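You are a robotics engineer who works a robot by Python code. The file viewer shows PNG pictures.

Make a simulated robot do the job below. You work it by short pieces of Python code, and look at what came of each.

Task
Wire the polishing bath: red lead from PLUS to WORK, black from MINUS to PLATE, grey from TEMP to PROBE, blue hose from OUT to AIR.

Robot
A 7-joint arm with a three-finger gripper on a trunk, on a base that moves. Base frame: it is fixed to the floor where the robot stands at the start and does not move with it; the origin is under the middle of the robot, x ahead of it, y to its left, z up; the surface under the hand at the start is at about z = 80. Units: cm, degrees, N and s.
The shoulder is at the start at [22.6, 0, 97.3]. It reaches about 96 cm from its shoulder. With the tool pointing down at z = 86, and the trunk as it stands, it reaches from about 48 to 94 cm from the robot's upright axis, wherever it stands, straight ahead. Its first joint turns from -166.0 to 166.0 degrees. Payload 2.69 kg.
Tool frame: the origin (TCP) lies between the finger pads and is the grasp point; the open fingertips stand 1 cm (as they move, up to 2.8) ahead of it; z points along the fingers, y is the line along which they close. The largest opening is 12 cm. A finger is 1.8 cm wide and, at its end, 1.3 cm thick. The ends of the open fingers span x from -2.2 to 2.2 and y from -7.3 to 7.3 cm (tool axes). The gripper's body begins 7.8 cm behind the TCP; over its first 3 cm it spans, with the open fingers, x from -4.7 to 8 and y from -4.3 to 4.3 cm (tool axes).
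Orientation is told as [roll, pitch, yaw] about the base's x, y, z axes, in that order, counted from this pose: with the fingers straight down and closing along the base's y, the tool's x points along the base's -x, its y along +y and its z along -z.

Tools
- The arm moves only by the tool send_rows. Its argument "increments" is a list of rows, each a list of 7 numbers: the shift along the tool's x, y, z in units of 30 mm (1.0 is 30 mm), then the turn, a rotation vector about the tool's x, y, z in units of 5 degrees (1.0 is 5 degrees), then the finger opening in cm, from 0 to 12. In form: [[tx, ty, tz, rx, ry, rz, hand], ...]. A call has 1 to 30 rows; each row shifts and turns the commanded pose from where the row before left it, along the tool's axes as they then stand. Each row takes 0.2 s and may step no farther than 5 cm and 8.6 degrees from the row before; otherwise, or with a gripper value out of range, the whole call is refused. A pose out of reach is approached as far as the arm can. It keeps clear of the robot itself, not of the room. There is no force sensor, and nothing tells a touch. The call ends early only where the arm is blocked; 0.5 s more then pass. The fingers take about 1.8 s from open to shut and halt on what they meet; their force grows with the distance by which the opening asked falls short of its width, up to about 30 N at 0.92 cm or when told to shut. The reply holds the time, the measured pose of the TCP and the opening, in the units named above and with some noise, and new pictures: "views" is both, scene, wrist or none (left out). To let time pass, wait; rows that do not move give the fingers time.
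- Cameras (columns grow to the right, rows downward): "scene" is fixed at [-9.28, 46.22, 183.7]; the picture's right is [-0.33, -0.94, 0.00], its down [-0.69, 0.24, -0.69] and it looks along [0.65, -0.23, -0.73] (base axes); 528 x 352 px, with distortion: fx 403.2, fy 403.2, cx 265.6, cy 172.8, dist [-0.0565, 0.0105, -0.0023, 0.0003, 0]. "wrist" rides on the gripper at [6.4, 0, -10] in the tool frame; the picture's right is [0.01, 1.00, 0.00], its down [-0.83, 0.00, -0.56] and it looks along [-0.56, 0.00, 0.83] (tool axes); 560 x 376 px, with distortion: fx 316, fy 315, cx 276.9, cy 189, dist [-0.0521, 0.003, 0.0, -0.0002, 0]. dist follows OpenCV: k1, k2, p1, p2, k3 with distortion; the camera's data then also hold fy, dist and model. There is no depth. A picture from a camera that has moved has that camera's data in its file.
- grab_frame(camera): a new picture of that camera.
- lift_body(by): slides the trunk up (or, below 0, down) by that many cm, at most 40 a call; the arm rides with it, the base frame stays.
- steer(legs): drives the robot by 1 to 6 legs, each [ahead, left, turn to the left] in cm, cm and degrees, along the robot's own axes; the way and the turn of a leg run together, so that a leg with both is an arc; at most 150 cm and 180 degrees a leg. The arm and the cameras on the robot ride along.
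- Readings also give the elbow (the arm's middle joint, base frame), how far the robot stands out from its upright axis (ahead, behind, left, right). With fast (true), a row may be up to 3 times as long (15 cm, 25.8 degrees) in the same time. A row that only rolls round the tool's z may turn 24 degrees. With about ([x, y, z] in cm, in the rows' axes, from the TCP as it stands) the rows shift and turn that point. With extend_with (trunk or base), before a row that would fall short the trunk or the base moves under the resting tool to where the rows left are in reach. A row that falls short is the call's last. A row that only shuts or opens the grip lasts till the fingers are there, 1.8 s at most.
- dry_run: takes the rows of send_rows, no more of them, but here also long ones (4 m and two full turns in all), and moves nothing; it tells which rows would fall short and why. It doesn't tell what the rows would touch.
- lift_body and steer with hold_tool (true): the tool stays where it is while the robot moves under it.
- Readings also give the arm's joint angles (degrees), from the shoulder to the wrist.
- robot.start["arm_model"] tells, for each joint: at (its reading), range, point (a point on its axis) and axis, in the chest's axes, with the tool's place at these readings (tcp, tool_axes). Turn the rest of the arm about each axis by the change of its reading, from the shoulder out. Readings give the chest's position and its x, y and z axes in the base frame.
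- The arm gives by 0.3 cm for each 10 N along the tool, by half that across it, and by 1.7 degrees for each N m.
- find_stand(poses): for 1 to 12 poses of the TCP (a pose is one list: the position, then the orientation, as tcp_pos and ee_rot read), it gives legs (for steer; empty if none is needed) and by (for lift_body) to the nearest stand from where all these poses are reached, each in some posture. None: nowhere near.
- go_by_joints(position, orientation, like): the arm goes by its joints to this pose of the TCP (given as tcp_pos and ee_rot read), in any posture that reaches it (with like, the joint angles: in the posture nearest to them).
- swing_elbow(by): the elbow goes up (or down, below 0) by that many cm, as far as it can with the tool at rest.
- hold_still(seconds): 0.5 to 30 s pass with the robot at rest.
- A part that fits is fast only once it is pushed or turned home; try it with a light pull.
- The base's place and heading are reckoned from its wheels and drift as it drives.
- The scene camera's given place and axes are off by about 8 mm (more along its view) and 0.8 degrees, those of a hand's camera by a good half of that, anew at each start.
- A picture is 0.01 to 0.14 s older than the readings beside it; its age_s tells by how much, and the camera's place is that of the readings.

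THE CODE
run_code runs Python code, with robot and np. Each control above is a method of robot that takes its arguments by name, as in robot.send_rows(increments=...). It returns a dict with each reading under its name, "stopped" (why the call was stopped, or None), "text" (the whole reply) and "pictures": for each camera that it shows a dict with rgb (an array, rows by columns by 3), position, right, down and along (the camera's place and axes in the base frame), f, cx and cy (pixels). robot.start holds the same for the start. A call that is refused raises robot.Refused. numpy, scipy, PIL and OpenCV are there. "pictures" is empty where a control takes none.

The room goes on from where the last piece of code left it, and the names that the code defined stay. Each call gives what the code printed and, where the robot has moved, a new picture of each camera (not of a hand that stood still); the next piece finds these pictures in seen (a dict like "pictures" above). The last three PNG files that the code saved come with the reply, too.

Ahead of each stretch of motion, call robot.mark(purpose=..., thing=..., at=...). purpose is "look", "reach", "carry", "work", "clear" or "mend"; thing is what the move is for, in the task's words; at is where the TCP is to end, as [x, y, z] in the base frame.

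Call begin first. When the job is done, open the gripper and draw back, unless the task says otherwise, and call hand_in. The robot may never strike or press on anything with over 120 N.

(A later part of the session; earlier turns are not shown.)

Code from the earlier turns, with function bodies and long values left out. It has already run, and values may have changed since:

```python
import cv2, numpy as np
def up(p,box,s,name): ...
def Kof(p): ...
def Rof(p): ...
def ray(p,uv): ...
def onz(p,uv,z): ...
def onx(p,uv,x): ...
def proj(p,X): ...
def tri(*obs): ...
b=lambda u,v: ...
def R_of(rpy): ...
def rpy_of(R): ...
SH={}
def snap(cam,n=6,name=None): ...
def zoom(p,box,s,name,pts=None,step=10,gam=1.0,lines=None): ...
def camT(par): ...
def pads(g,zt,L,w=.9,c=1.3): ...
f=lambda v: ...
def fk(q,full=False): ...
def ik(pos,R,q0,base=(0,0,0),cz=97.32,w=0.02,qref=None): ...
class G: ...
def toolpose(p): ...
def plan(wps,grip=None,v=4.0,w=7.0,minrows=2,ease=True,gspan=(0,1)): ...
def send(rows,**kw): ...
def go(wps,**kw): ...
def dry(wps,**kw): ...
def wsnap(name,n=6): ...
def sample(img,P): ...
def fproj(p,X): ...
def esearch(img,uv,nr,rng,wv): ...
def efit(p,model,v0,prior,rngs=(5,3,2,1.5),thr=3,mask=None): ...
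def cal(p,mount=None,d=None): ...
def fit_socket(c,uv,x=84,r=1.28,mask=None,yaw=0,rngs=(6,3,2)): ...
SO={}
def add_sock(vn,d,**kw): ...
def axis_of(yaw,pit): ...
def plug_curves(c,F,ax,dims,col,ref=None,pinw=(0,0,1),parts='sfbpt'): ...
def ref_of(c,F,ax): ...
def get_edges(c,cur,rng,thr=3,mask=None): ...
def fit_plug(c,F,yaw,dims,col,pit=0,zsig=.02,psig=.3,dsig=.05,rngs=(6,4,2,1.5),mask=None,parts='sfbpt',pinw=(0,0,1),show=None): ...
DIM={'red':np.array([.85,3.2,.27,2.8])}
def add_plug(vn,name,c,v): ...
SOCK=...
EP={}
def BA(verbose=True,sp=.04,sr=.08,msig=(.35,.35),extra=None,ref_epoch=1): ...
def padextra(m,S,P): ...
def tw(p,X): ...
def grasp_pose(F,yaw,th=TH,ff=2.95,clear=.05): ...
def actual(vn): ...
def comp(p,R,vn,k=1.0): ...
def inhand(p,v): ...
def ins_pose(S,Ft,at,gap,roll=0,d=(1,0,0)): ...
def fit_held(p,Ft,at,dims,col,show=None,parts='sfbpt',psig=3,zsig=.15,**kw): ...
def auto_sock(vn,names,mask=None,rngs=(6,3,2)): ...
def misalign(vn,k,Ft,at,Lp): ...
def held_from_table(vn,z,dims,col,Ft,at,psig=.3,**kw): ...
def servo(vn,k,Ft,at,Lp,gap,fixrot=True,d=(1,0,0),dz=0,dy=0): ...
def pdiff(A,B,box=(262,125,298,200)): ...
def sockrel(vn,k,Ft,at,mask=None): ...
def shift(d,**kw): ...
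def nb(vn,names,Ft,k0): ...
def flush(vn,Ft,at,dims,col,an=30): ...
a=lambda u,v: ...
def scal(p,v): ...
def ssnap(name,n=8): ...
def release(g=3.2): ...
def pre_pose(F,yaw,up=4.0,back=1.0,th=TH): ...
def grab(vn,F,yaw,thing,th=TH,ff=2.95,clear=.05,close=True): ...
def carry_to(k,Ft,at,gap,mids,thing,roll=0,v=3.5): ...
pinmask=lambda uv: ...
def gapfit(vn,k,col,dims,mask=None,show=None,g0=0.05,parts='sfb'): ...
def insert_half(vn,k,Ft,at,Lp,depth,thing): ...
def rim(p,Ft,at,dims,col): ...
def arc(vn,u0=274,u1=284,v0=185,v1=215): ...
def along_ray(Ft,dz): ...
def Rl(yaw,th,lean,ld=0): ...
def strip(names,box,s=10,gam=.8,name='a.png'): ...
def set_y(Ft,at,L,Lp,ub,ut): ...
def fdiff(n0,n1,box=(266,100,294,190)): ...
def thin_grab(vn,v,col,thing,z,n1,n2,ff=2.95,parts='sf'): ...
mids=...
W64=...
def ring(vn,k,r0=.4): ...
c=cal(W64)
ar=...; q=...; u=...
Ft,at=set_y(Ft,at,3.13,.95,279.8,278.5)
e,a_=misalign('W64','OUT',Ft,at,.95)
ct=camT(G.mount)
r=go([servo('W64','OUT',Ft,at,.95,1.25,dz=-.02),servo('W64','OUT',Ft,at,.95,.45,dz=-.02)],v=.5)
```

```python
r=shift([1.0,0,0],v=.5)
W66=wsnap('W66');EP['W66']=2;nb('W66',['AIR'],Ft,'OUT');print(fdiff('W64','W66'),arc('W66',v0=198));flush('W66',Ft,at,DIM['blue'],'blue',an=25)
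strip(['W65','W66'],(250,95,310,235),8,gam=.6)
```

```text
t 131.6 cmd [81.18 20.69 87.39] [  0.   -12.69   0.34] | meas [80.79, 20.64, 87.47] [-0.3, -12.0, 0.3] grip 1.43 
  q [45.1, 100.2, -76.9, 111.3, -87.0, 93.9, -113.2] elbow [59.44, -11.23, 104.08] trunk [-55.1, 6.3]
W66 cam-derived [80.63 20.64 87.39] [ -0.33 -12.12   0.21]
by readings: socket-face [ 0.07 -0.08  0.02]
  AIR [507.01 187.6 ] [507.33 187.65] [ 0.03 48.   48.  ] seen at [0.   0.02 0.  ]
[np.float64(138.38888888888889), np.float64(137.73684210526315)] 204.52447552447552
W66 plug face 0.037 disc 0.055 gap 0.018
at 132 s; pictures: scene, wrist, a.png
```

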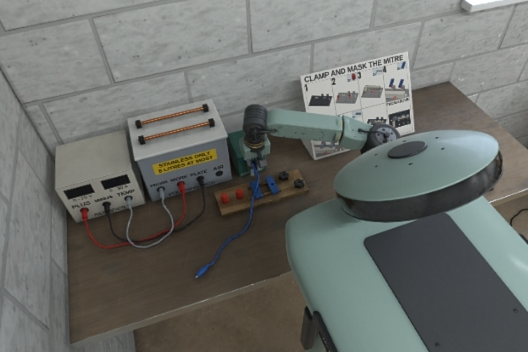

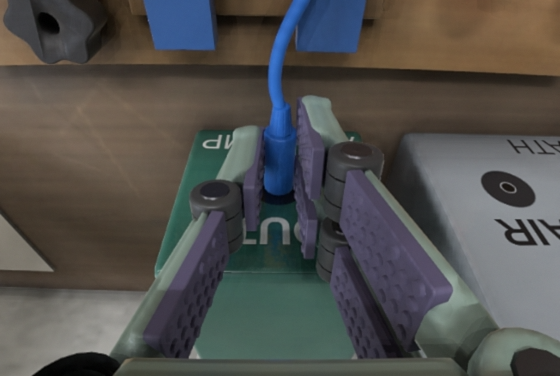

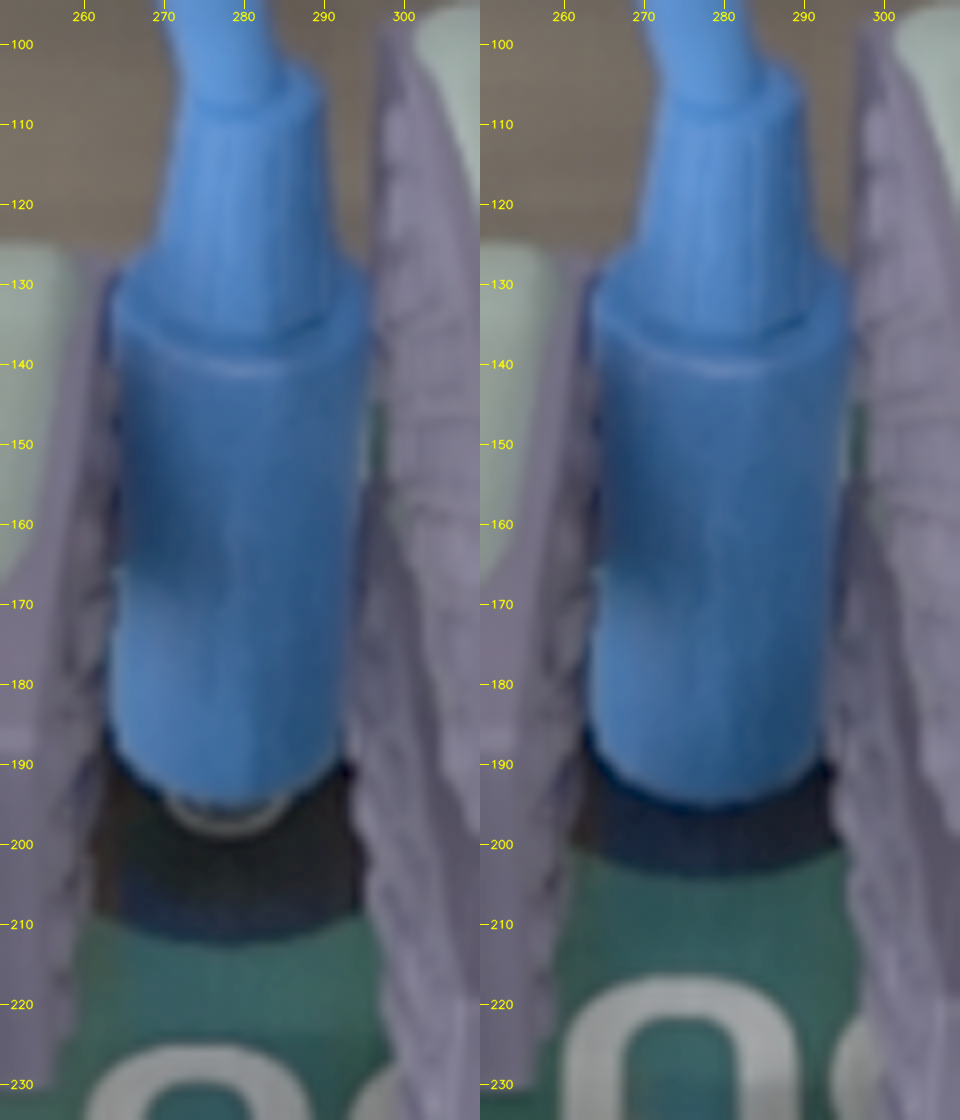

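```python
r=shift([-.58,0,0],v=.5)
W67=wsnap('W67');EP['W67']=2;print(arc('W67',v0=198));flush('W67',Ft,at,DIM['blue'],'blue',an=25)
assert arc('W67',v0=198)-arc('W66',v0=198)<.9
up1=(G.pos+G.R@np.array([0.4,0,-4.5]),G.R)
robot.mark(purpose="clear",thing="blue hose in OUT",at=up1[0].tolist())
release(2.6)
W68=wsnap('W68');EP['W68']=2;gapfit('W68','OUT','blue',DIM['blue'],parts='sfb',show='a.png')
S14=ssnap('S14',8);zoom(S14,(180,245,235,290),16,'b.png',gam=.7)
```

```text
t 132.5 cmd [80.6  20.69 87.39] [  0.   -12.69   0.34] | meas [80.76, 20.63, 87.45] [-0.1, -13.0, 0.2] grip 1.43 
  q [45.5, 100.1, -76.7, 112.2, -87.5, 93.5, -112.7] elbow [59.52, -10.93, 104.56] trunk [-55.1, 6.3]
W67 cam-derived [80.57 20.56 87.39] [ -0.17 -12.9    0.18]
204.66811594202898
W67 plug face 0.027 disc 0.061 gap 0.034
t 133.2 cmd [80.6  20.69 87.39] [  0.   -12.69   0.34] | meas [80.6, 20.66, 87.52] [-0.1, -13.0, 0.2] grip 2.61 
  q [45.6, 100.2, -76.7, 112.3, -87.5, 93.4, -112.5] elbow [59.32, -11.3, 104.45] trunk [-55.1, 6.3]
W68 cam-derived [80.68 20.73 87.34] [ -0.19 -12.95   0.13]
W68 OUT gap 0.027 [0.08 0.04 0.03 0.69 3.14 1.29] [ 0.17 90.   90.  ]
at 133 s; pictures: scene, wrist, a.png, b.png
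```

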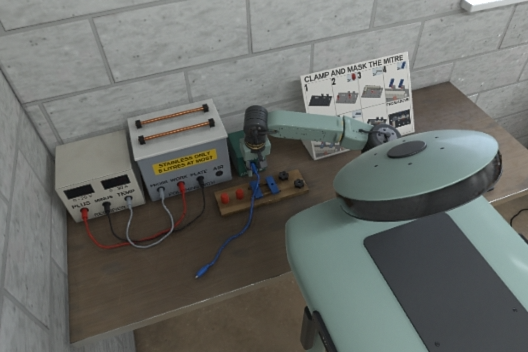

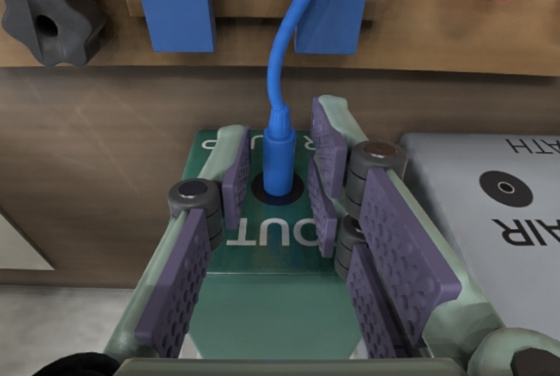

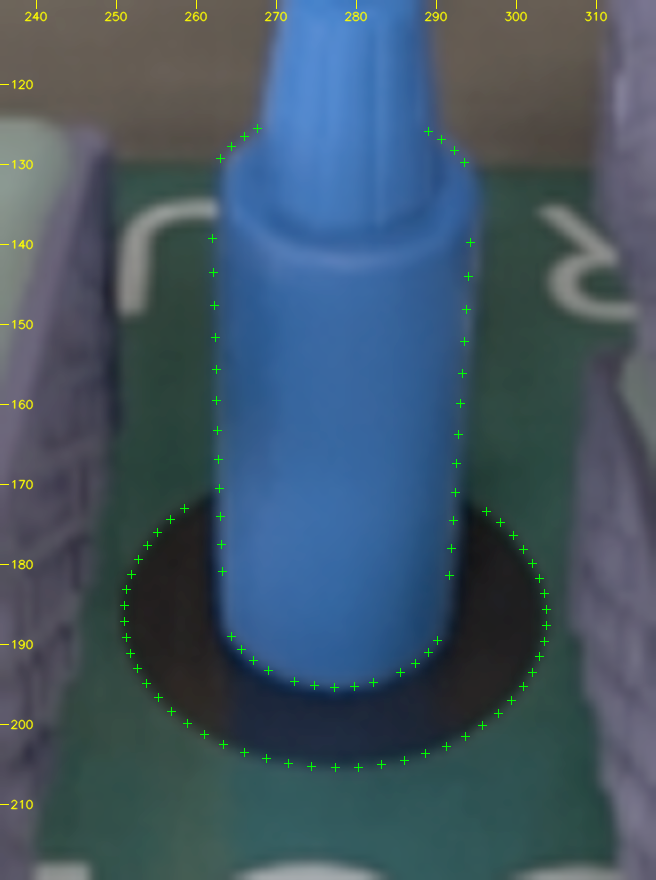

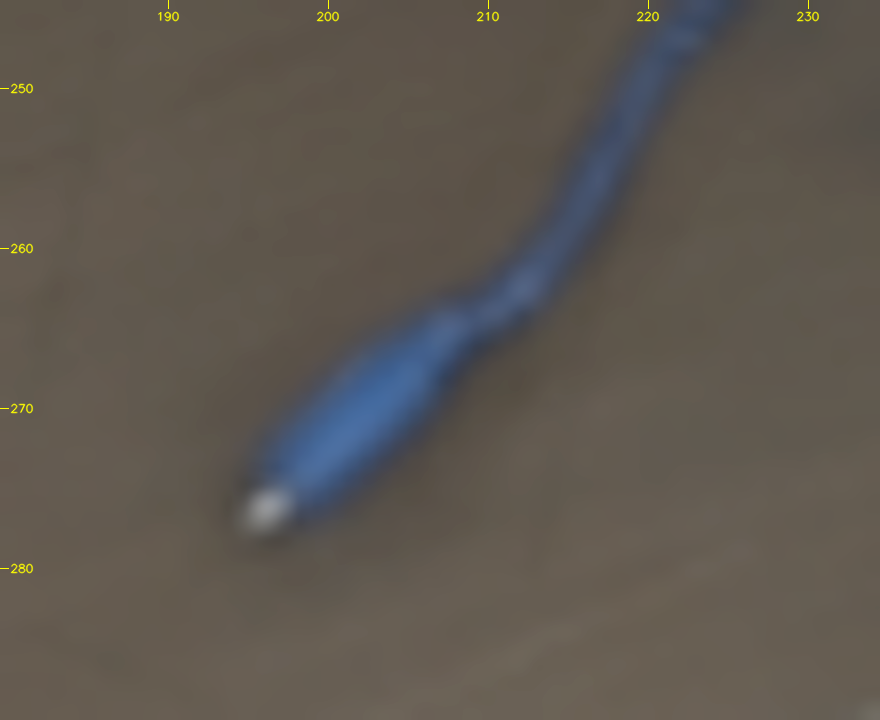

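```python
A=onz(S14,(208.3,264.6),80.49);B=onz(S14,(195.2,277),80.49);yawL=np.degrees(np.arctan2(*(B-A)[1::-1]));FL=B-axis_of(yawL,0)*.95;print(A,B,yawL,FL)
for yw in (95,100,105,110,115,120):
    gp,gR=grasp_pose(FL,yw);q,e,el=ik(gp,gR,np.array([10,90,-76,127,-83,87,-160.]),(9.6,11.6,0));print(yw,np.round(q),round(e,2),np.round(el))
    pp,pR=pre_pose(FL,yw,up=3.6)
    dry([up1,([68,28,94],[0,-13,30]),([58,38,92],[0,-13,75]),(pp,pR),(gp,gR)],v=4.5,w=8)
for base in [(12,11.6,0),(12,18,0),(12,5,0),(12,14,-15)]:
    for yw in (110,115,120):
        gp,gR=grasp_pose(FL,yw);q,e,el=ik(gp,gR,np.array([10,90,-76,127,-83,87,-160.]),base);print(base,yw,np.round(q),round(e,2),np.round(el))
```

```text
[53.69 43.83 80.49] [51.06 48.34 80.49] 120.24207968836618 [51.54 47.52 80.49]
95 [  13.   94.  -76.  133.  -83.   86. -154.] 0.0 [ 68.   7. 101.]
16 every row is in reach
100 [  13.   93.  -76.  132.  -83.   87. -160.] 0.0 [ 68.   7. 100.]
16 every row is in reach
105 [  12.   91.  -75.  131.  -83.   88. -166.] 0.0 [68.  7. 99.]
17 every row is in reach
110 [  12.   89.  -74.  130.  -82.   90. -172.] 0.0 [68.  7. 98.]
18 every row is in reach
115 [   5.   73.  -64.  130.  -90.  108. -172.] 1.47 [67. 12. 88.]
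18 would fall short: row 17 (row 17: joint 6, 7 at its end (1 is at the shoulder); short by 2.1 cm and 2.0 degrees; another posture of the arm reaches the last pose; with extend_with the robot looks for a place from which the rows are in reach)
120 [   2.   71.  -62.  130.  -90.  112. -172.] 3.44 [67. 14. 87.]
19 would fall short: row 17, 18, 19 (row 17: joint 6, 7 at its end (1 is at the shoulder); short by 1.5 cm and 6.0 degrees; another posture of the arm reaches the last pose; with extend_with the robot looks for a place from which the rows are in reach)
(12, 11.6, 0) 110 [  11.   90.  -74.  132.  -82.   89. -167.] 0.0 [71.  8. 98.]
(12, 11.6, 0) 115 [   7.   78.  -69.  131.  -87.  101. -172.] 0.01 [70. 11. 91.]
(12, 11.6, 0) 120 [   1.   70.  -62.  132.  -90.  112. -172.] 1.89 [69. 14. 87.]
(12, 18, 0) 110 [  21.   87.  -71.  141.  -79.   91. -169.] 0.0 [69.  8. 97.]
(12, 18, 0) 115 [  11.   66.  -61.  140.  -86.  114. -172.] 0.04 [68. 14. 84.]
(12, 18, 0) 120 [   9.   67.  -60.  140.  -85.  115. -172.] 1.82 [68. 16. 85.]
(12, 5, 0) 110 [   0.   92.  -77.  122.  -84.   87. -167.] 0.0 [71.  8. 99.]
(12, 5, 0) 115 [  -3.   81.  -70.  121.  -90.   99. -172.] 0.28 [70. 10. 93.]
(12, 5, 0) 120 [  -4.   80.  -70.  122.  -90.  100. -172.] 2.39 [70. 11. 93.]
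(12, 14, -15) 110 [  -9.   91.  -76.  126.  -83.   88. -168.] 0.0 [70.  8. 99.]
(12, 14, -15) 115 [ -14.   77.  -68.  126.  -90.  103. -172.] 0.53 [69. 11. 91.]
(12, 14, -15) 120 [ -16.   76.  -67.  126.  -90.  105. -172.] 2.59 [69. 12. 90.]
at 133 s; pictures: scene, wrist
```

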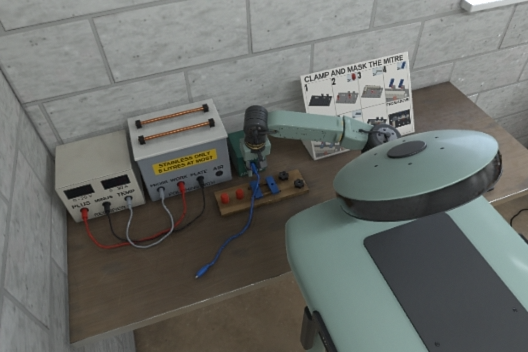

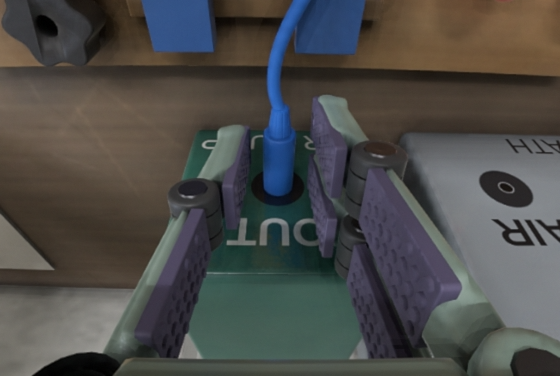

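```python
YH=107.0
Cb=FL-axis_of(yawL,0)*1.56;Fe=Cb+axis_of(YH,0)*1.56
pp,pR=pre_pose(Fe,YH,up=3.6)
wps=[up1,([68,28,94],[0,-13,30]),([58,38,92],[0,-13,75]),(pp,pR)]
rows,_=plan(wps,v=4.3,w=7.8,grip=3.1);t=robot.dry_run(increments=rows)['text'];print(len(rows),t);assert 'every row' in t
robot.mark(purpose="reach",thing="blue hose, other plug",at=grasp_pose(Fe,YH)[0].tolist())
r=send(rows)
W69=wsnap('W69');EP['W69']=2;c=cal(W69)
v,q=fit_plug(c,FL,yawL,DIM['blue'],'blue',dsig=.03,rngs=(12,7,3,1.5),show='a.png',parts='sfb');print(v,q)
```

```text
17 every row is in reach
t 137.4 cmd [53.02 43.88 86.77] [ -0. -13. 107.] | meas [53.18, 43.96, 86.8] [-0.3, -13.0, 106.9] grip 3.02 
  q [13.4, 93.8, -70.2, 129.1, -77.1, 90.1, -169.2] elbow [67.92, 6.62, 100.64] trunk [-55.1, 6.3]
W69 cam-derived [53.   44.03 86.74] [ -0.37 -13.09 106.93]
[ 51.36  47.88  80.49 120.92  -0.07   0.69   3.12   0.25   1.  ] (np.float64(0.07668847337417325), 45, 45)
at 137 s; pictures: scene, wrist, a.png
```

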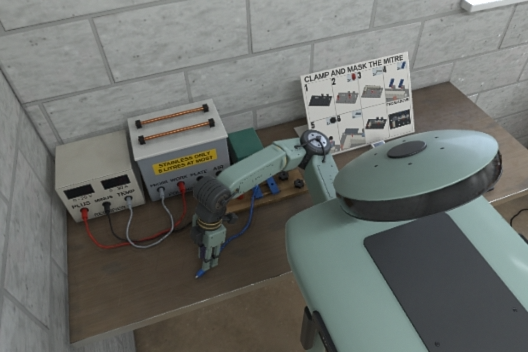

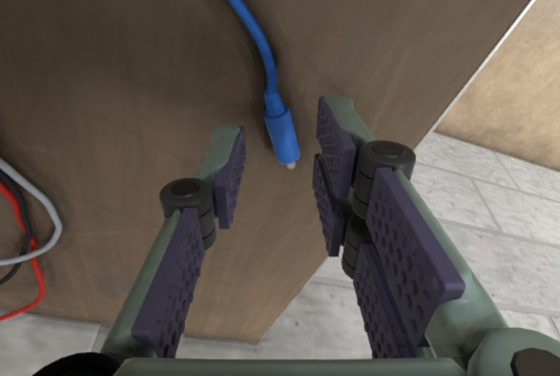

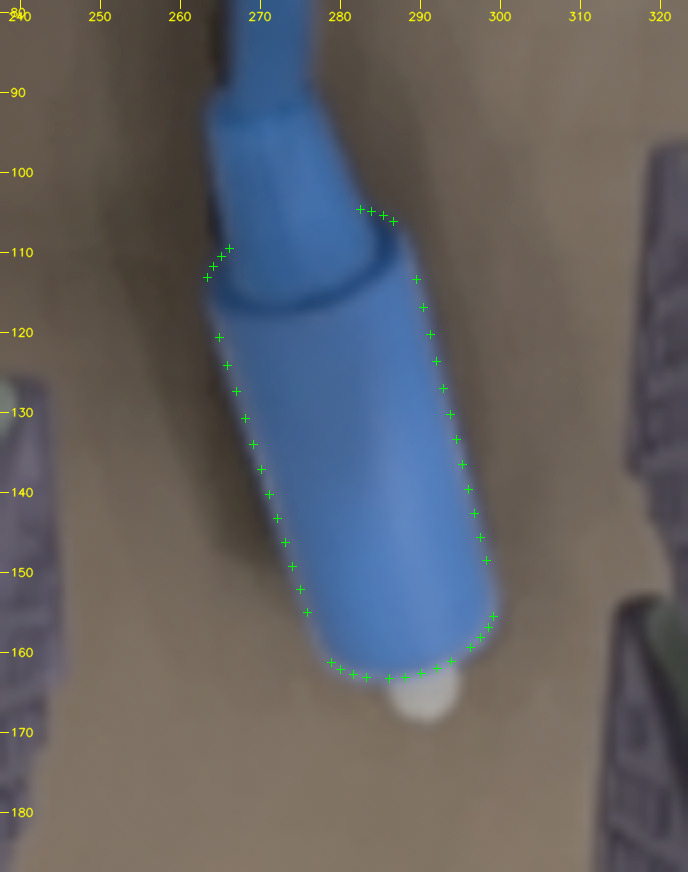

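```python
Cb=v[:3]-axis_of(v[3],0)*1.56;Fe=Cb+axis_of(YH,0)*1.56
gp,gR=grasp_pose(Fe,YH,ff=2.95,clear=0.05);robot.mark(purpose="reach",thing="blue hose, other plug",at=gp.tolist())
rows,_=plan([comp(gp,gR,'W69',.7)],v=2.0);t=robot.dry_run(increments=rows)['text'];assert 'every row' in t
r=send(rows+[[0,0,0,0,0,0,3.1],[0,0,0,0,0,0,2.2],[0,0,0,0,0,0,1.6]])
W70=wsnap('W70');EP['W70']=2
c=cal(W70);v2,q=fit_plug(c,Fe,YH+3,DIM['blue'],'blue',dsig=.02,rngs=(8,5,3,1.5),show='a.png',parts='sfb');print(v2,q)
Ft,at=inhand(W70,v2);print(Ft,at,'ff',R_of([0,-13,0])@Ft)
zoom(W70,(220,70,340,230),7,'b.png',gam=.7)
```

```text
t 139.3 cmd [52.52 45.13 83.18] [  0.23 -12.97 107.06] | meas [52.69, 45.26, 83.13] [-0.1, -12.9, 106.9] grip 1.63 
  q [11.8, 91.8, -75.5, 129.5, -82.0, 87.4, -168.3] elbow [68.21, 7.41, 99.07] trunk [-55.1, 6.3]
W70 cam-derived [52.68 45.24 83.22] [ -0.06 -12.82 106.86]
[ 51.59  47.96  80.49 113.93  -0.1    0.68   3.13   0.25   1.  ] (np.float64(0.18729046181258882), 45, 45)
[-2.24  0.27  3.27] [-0.97  0.12  0.22] ff [ 2.92  0.27 -2.68]
at 139 s; pictures: scene, wrist, a.png, b.png
```

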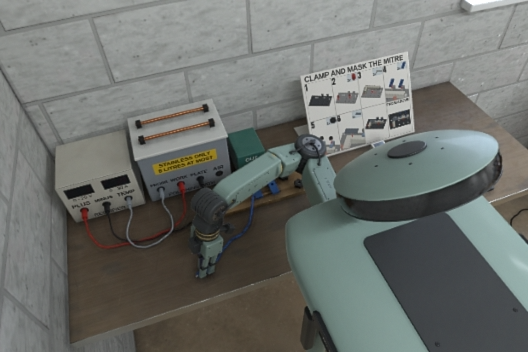

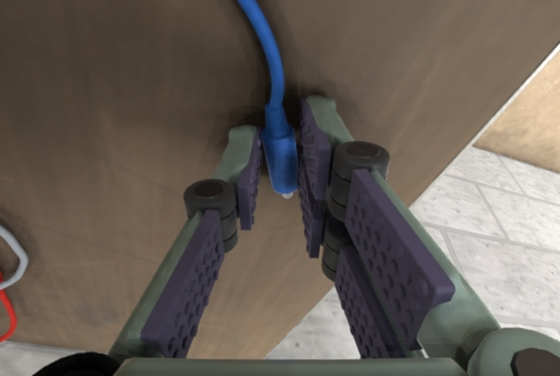

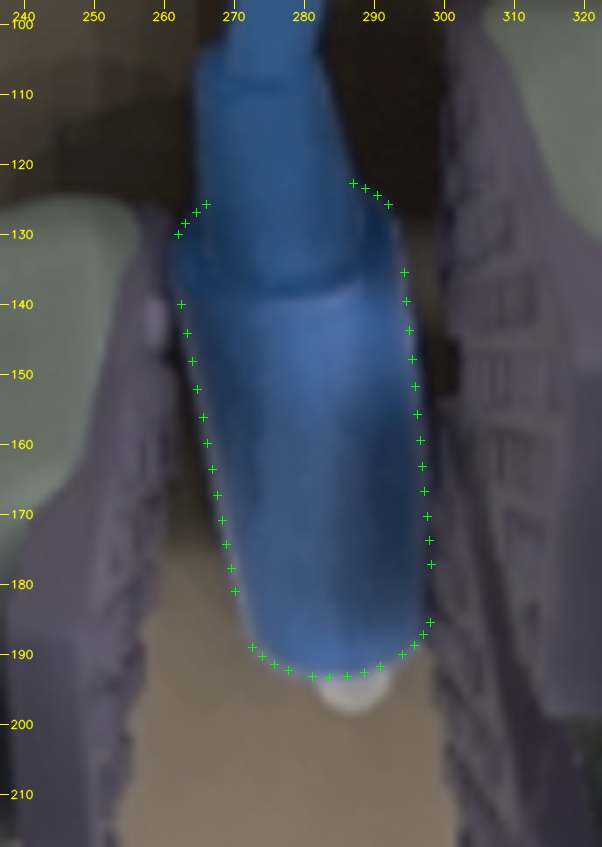

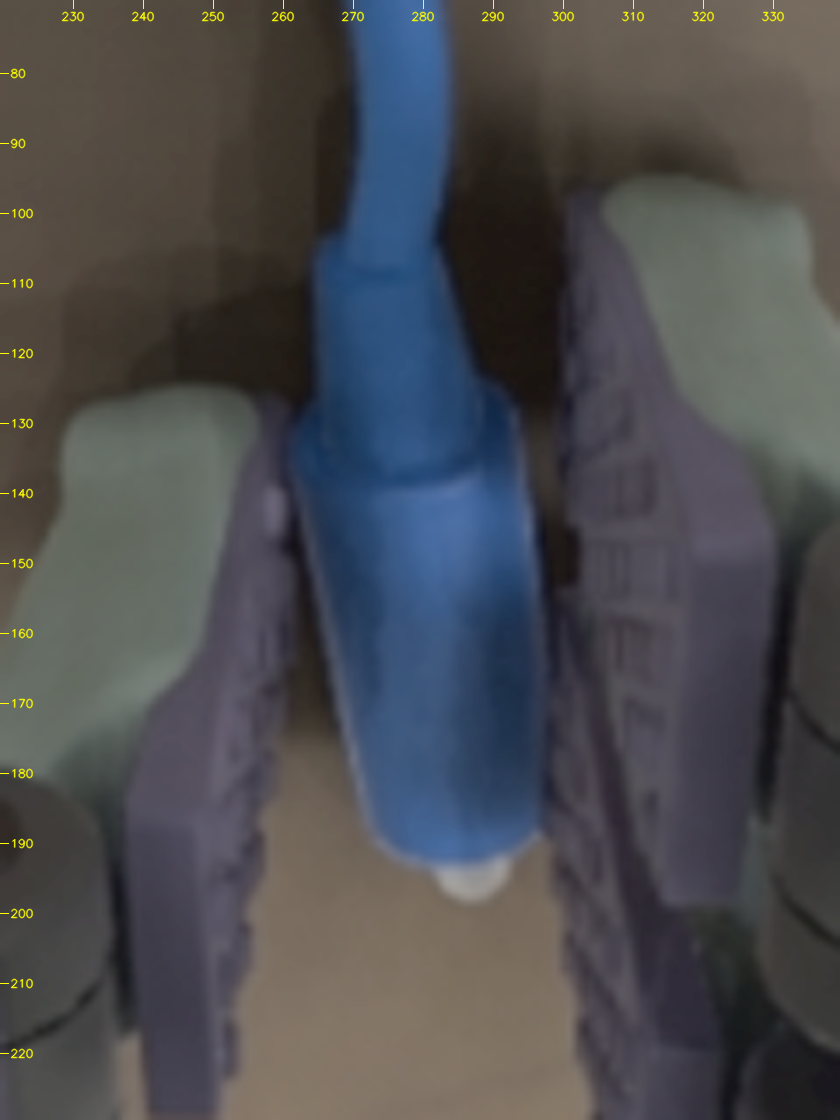

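```python
r=send([[0,0,0,0,0,0,0]])
W71=wsnap('W71');EP['W71']=2
Ft,at=held_from_table('W71',80.49,DIM['blue'],'blue',np.array([-2.22,0,3.22]),np.array([-.975,0,.222]),parts='fb',show='a.png');print(Ft,at,'ff',R_of([0,-13,0])@Ft)
strip(['W63','W70','W71'],(255,95,305,212),8,name='b.png',gam=.6)
```

```text
t 140.1 cmd [52.52 45.13 83.18] [  0.23 -12.97 107.06] | meas [52.68, 45.26, 83.12] [-0.1, -12.9, 106.9] grip 1.37 
  q [11.8, 91.7, -75.5, 129.6, -82.0, 87.4, -168.3] elbow [68.21, 7.41, 99.07] trunk [-55.1, 6.3]
W71 cam-derived [52.67 45.23 83.22] [ -0.03 -12.86 106.86]
[ 51.82  48.03  80.49 107.76   0.03   0.68   3.15   0.25   1.  ] (np.float64(0.13049339779534164), 21, 21)
[-2.24  0.02  3.26] [-0.97  0.02  0.22] ff [ 2.92  0.02 -2.67]
at 140 s; pictures: scene, wrist, a.png, b.png
```

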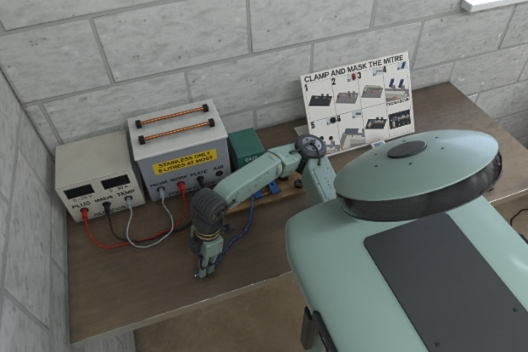

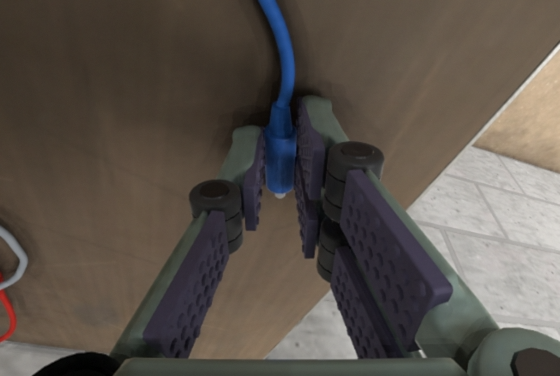

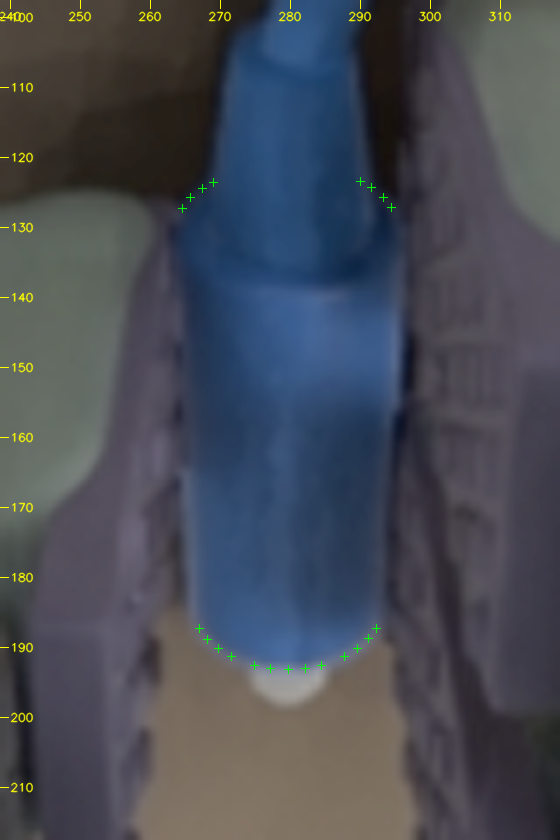

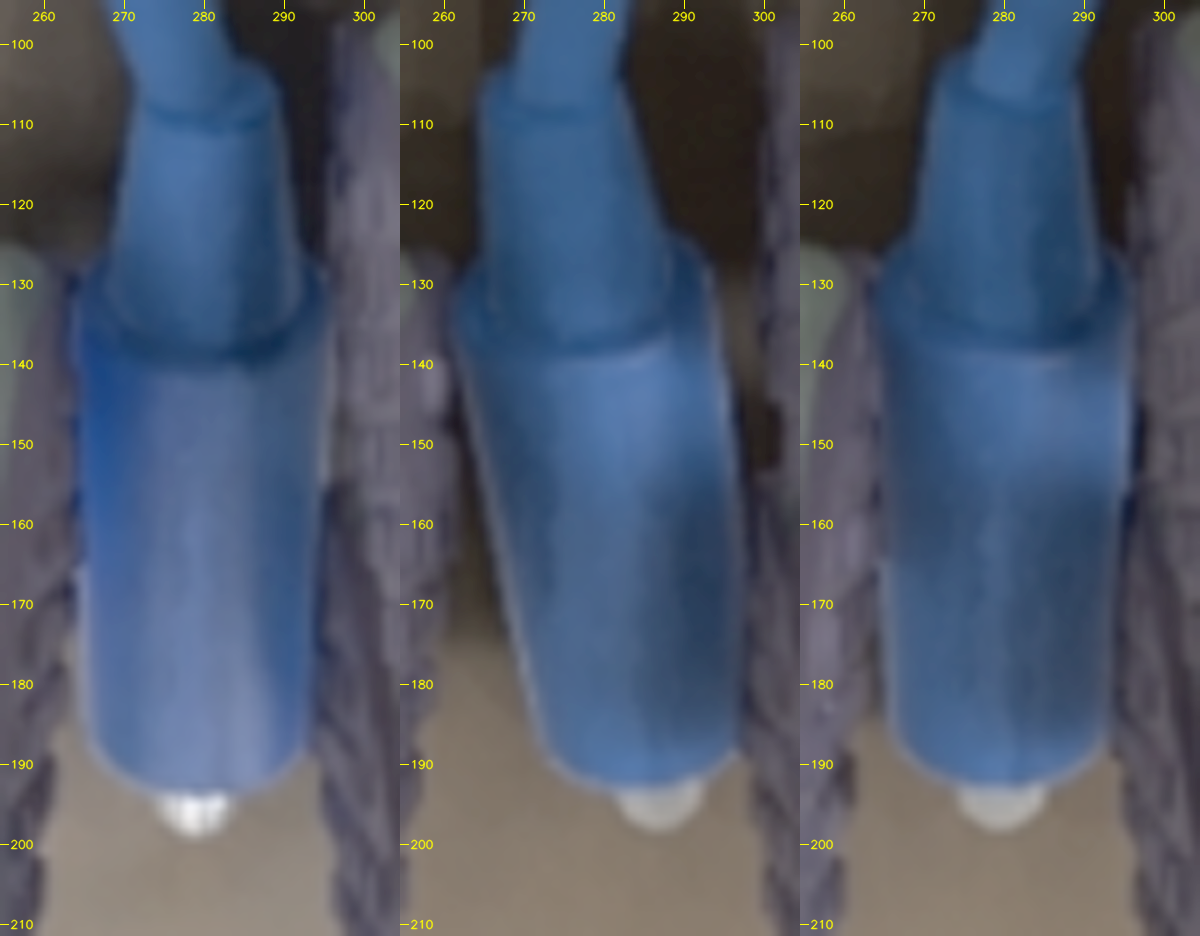

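```python
at=np.array([-.975,0,.223]);Ft=along_ray(Ft,.03);Ft,at=set_y(Ft,at,3.13,.95,280.2,279.6);print(Ft,at)
mids=[([53.6,45,87.6],[0,-13,100]),([61,43,92],[0,-13,62]),([70.5,36.5,93.3],[0,-13,22]),([77.3,32.5,91.8],[0,-13,3])]
r=carry_to('AIR',Ft,at,1.9,mids,"blue hose to AIR",v=3.4)
if r:
    W72=wsnap('W72');EP['W72']=2
    S15=ssnap('S15',6);zoom(S15,(150,130,320,270),7,'a.png',gam=.7)
    auto_sock('W72',['AIR'],mask=lambda uv:(abs(uv[:,0]-278)<16)&~((abs(uv[:,0]-279)<11)&(uv[:,1]<210)),rngs=(5,2,1.5))
    s=BA(0,extra=padextra,ref_epoch=2);print(G.D['W72'],SOCK['AIR'])
    e,a_=misalign('W72','AIR',Ft,at,.95);ct=camT(G.mount)
    zoom(W72,(250,175,310,235),14,'b.png',gam=.6,pts=fproj(ct,np.array([Ft+at*.95,Ft+at*(.95-e[0])])))
    strip(['W71','W72'],(255,95,305,212),8,name='c.png',gam=.6)
```

```text
[-2.22  0.02  3.22] [-0.97  0.01  0.22]
t 144.3 cmd [78.83 32.13 87.45] [ -0.   -12.88  -0.43] | meas [78.91, 31.93, 87.48] [-0.2, -13.3, -0.6] grip 1.37 
  q [30.0, 105.1, -81.0, 108.3, -85.9, 91.5, -100.0] elbow [63.77, -2.6, 107.45] trunk [-55.1, 6.3]
W72 cam-derived [78.75 31.9  87.55] [ -0.21 -13.31  -0.63]
W72 AIR pred [284.07 206.35] got [284.77 206.66] 0.0759 [ 0.07 17.   48.  ]
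[-0.01 -0.01  0.01 -0.   -0.   -0.  ] [83.64 32.16 84.79]
tip-socket [-0.97 -0.28  0.11] axis [ 1.   -0.    0.01] face gap 1.92
at 144 s; pictures: scene, wrist, a.png, b.png, c.png
```

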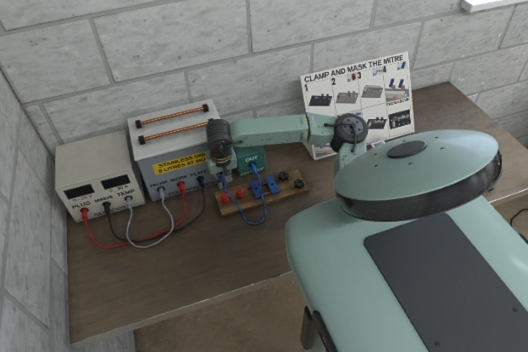

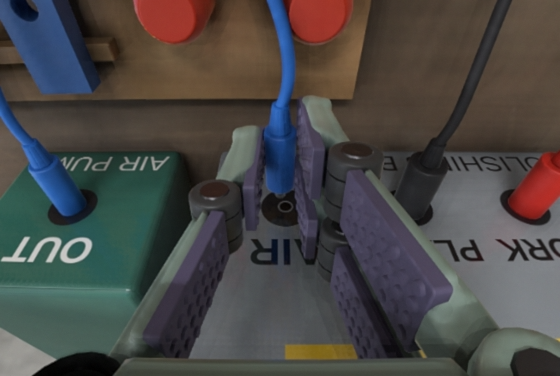

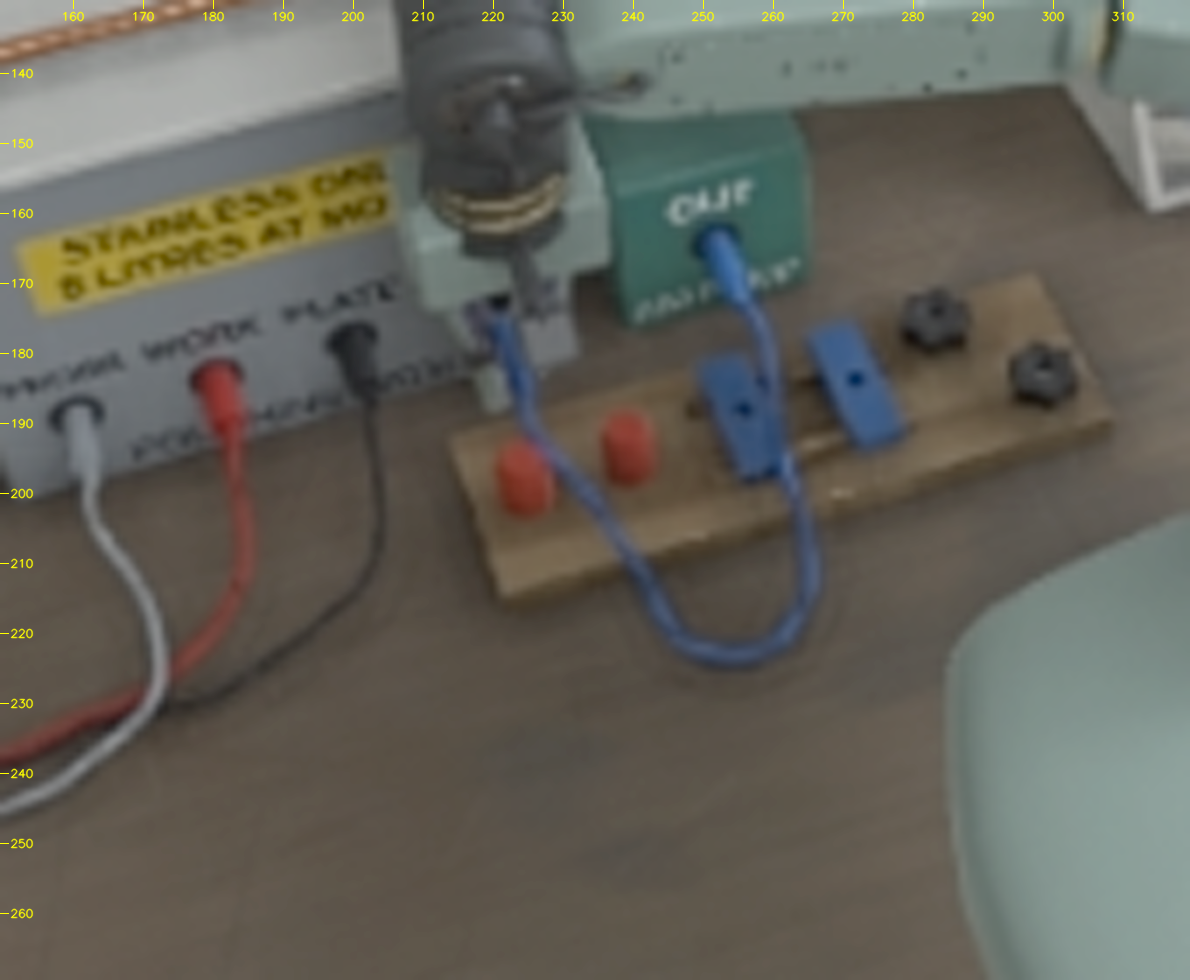

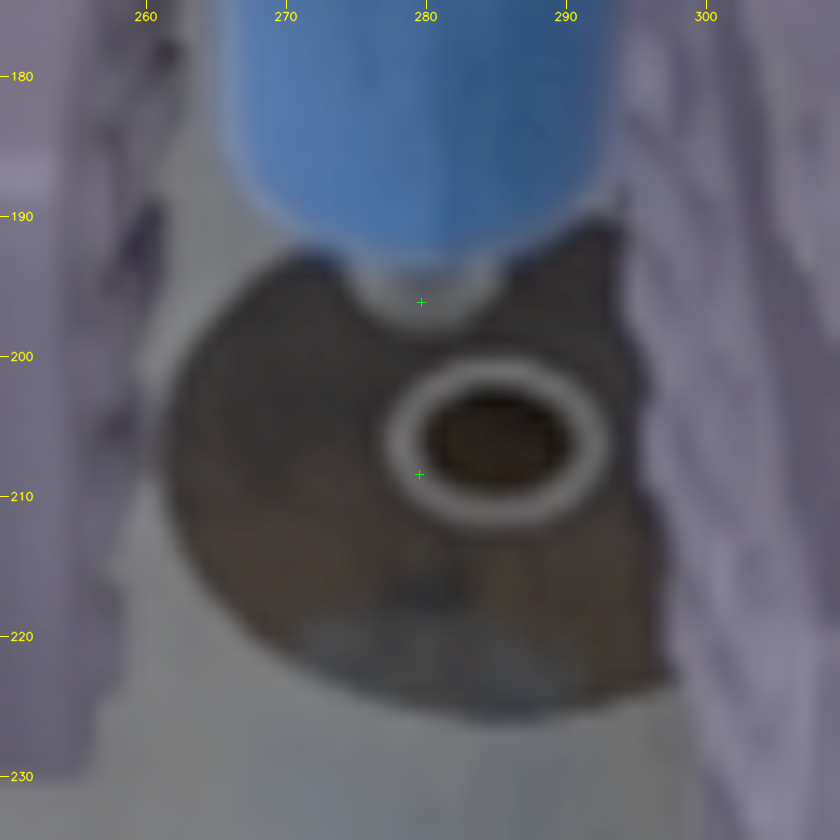

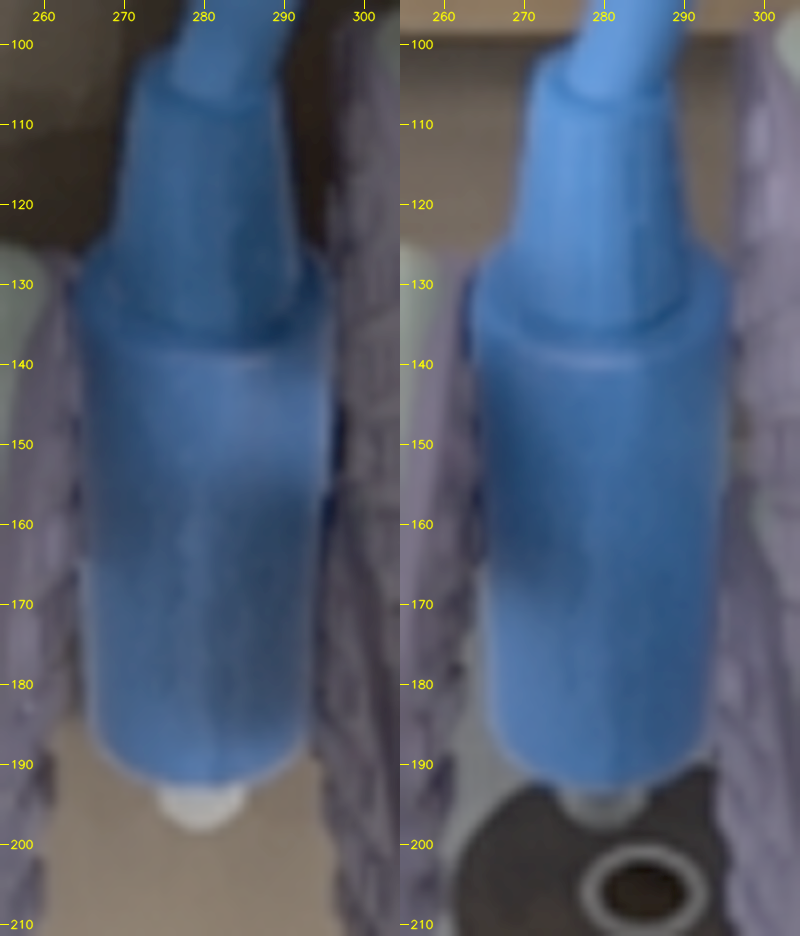

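```python
Ft,at=set_y(Ft,at,3.13,.95,280.0,279.8)
robot.mark(purpose="work",thing="blue hose into AIR",at=servo('W72','AIR',Ft,at,.95,0,False)[0].tolist())
r=go([servo('W72','AIR',Ft,at,.95,1.3)],v=.7)
W73=wsnap('W73');EP['W73']=2
auto_sock('W73',['AIR'],mask=lambda uv:(abs(uv[:,0]-278)<16)&(uv[:,1]>205),rngs=(4,2,1.5))
s=BA(0,extra=padextra,ref_epoch=2);print(G.D['W73'],SOCK['AIR'])
e,a_=misalign('W73','AIR',Ft,at,.95);ct=camT(G.mount)
zoom(W73,(250,175,310,235),14,'b.png',gam=.6,pts=fproj(ct,np.array([Ft+at*.95,Ft+at*(.95-e[0])])))
if np.linalg.norm(e[1:])<.16:
    r=go([servo('W73','AIR',Ft,at,.95,.45,False)],v=.45)
    W74=wsnap('W74');EP['W74']=2;nb('W74',[],Ft,'AIR');print(fdiff('W72','W74'),arc('W74',v0=202,v1=230))
    strip(['W73','W74'],(250,95,310,235),8,gam=.6)
```

```text
t 145.2 cmd [79.47 32.4  87.36] [ -0.   -12.46  -0.46] | meas [79.54, 32.35, 87.3] [-0.1, -12.7, -0.5] grip 1.37 
  q [28.9, 104.8, -81.5, 106.3, -85.9, 91.4, -101.0] elbow [64.18, -1.85, 107.12] trunk [-55.1, 6.3]
W73 cam-derived [79.39 32.4  87.38] [ -0.09 -12.76  -0.65]
W73 AIR pred [275.73 202.35] got [276.25 201.43] 0.0772 [ 0.09 10.   48.  ]
[-0.   -0.01  0.06 -0.   -0.01 -0.  ] [83.66 32.17 84.78]
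tip-socket [-0.37  0.18 -0.03] axis [ 1.  0. -0.] face gap 1.32
at 145 s; pictures: scene, wrist, b.png
```

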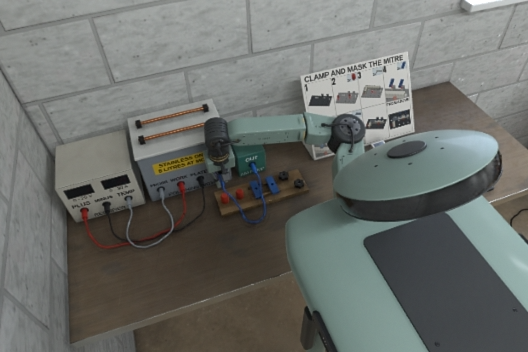

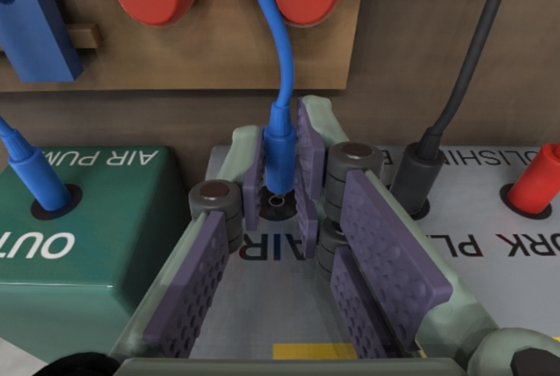

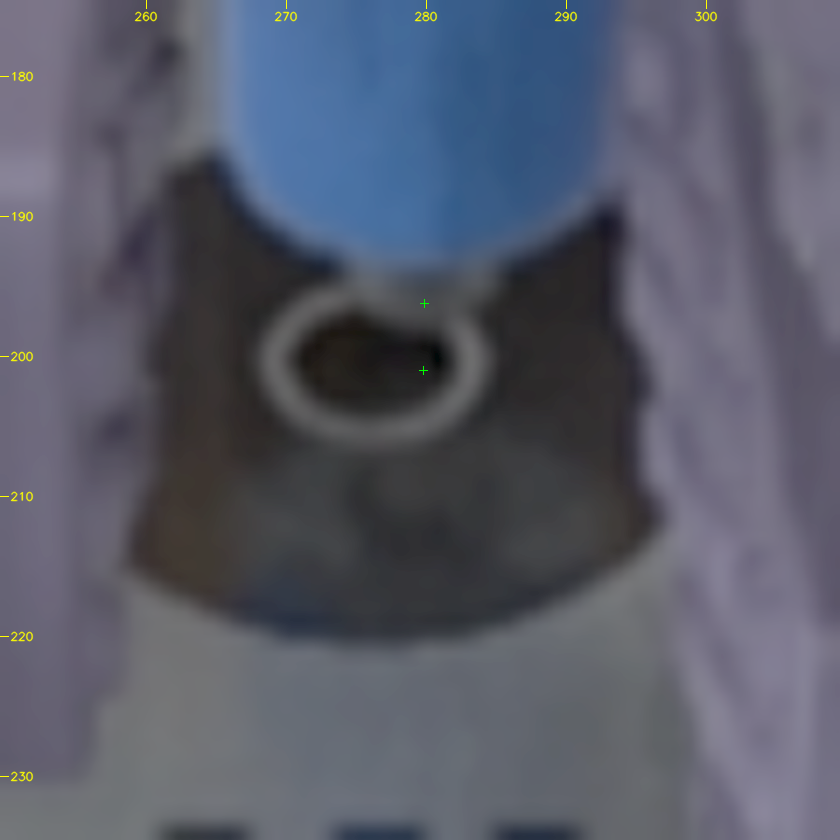

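```python
r=go([servo('W73','AIR',Ft,at,.95,1.1,False,dy=.04,dz=-.02),servo('W73','AIR',Ft,at,.95,.5,False,dy=.04,dz=-.02)],v=.4)
W74=wsnap('W74');EP['W74']=2;nb('W74',[],Ft,'AIR');print(fdiff('W72','W74'),arc('W74',v0=202,v1=230))
strip(['W73','W74'],(250,95,310,235),8,gam=.6)
```

```text
t 146.5 cmd [80.29 32.26 87.38] [ -0.   -12.46  -0.46] | meas [80.11, 32.21, 87.57] [-0.1, -12.4, -0.6] grip 1.37 
  q [28.7, 104.8, -81.6, 105.0, -85.7, 91.5, -102.1] elbow [64.51, -2.09, 106.73] trunk [-55.1, 6.3]
W74 cam-derived [80.11 32.36 87.58] [ -0.1  -12.44  -0.6 ]
by readings: socket-face [ 0.69 -0.11 -0.13]
[np.float64(136.44736842105263), np.float64(136.5)] 211.53405994550408
at 146 s; pictures: scene, wrist, a.png
```

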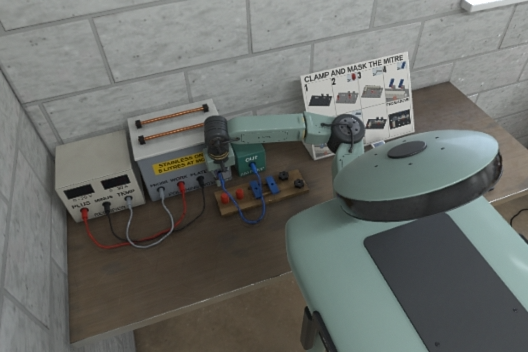

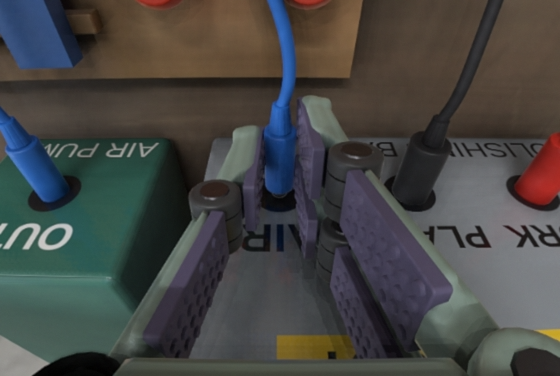

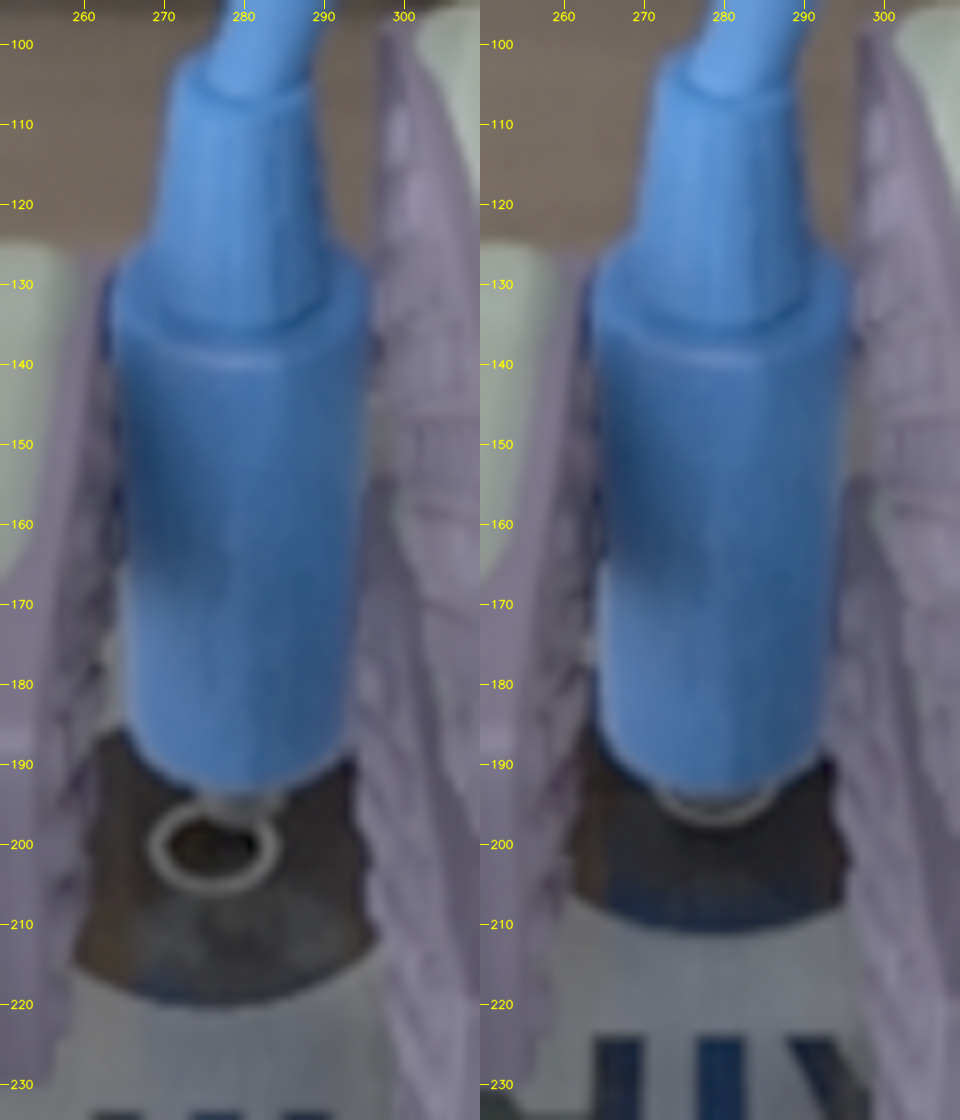

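```python
r=shift([.98,0,0.03],v=.5)
W75=wsnap('W75');EP['W75']=2;nb('W75',[],Ft,'AIR');print(fdiff('W72','W75'),arc('W75',v0=197));flush('W75',Ft,at,DIM['blue'],'blue',an=25)
strip(['W74','W75'],(250,95,310,235),8,gam=.6)
```

```text
t 147.5 cmd [81.27 32.26 87.41] [ -0.   -12.46  -0.46] | meas [80.75, 32.18, 87.34] [-0.3, -11.8, -0.5] grip 1.37 
  q [28.0, 104.7, -82.0, 103.1, -85.4, 91.9, -103.5] elbow [64.45, -1.88, 106.77] trunk [-55.1, 6.3]
W75 cam-derived [80.7  32.24 87.48] [ -0.44 -11.77  -0.53]
by readings: socket-face [ 0.1  -0.02  0.07]
[np.float64(136.44736842105263), np.float64(136.33636363636364)] 203.11479869423286
W75 plug face 0.011 disc 0.018 gap 0.006
at 148 s; pictures: scene, wrist, a.png
```

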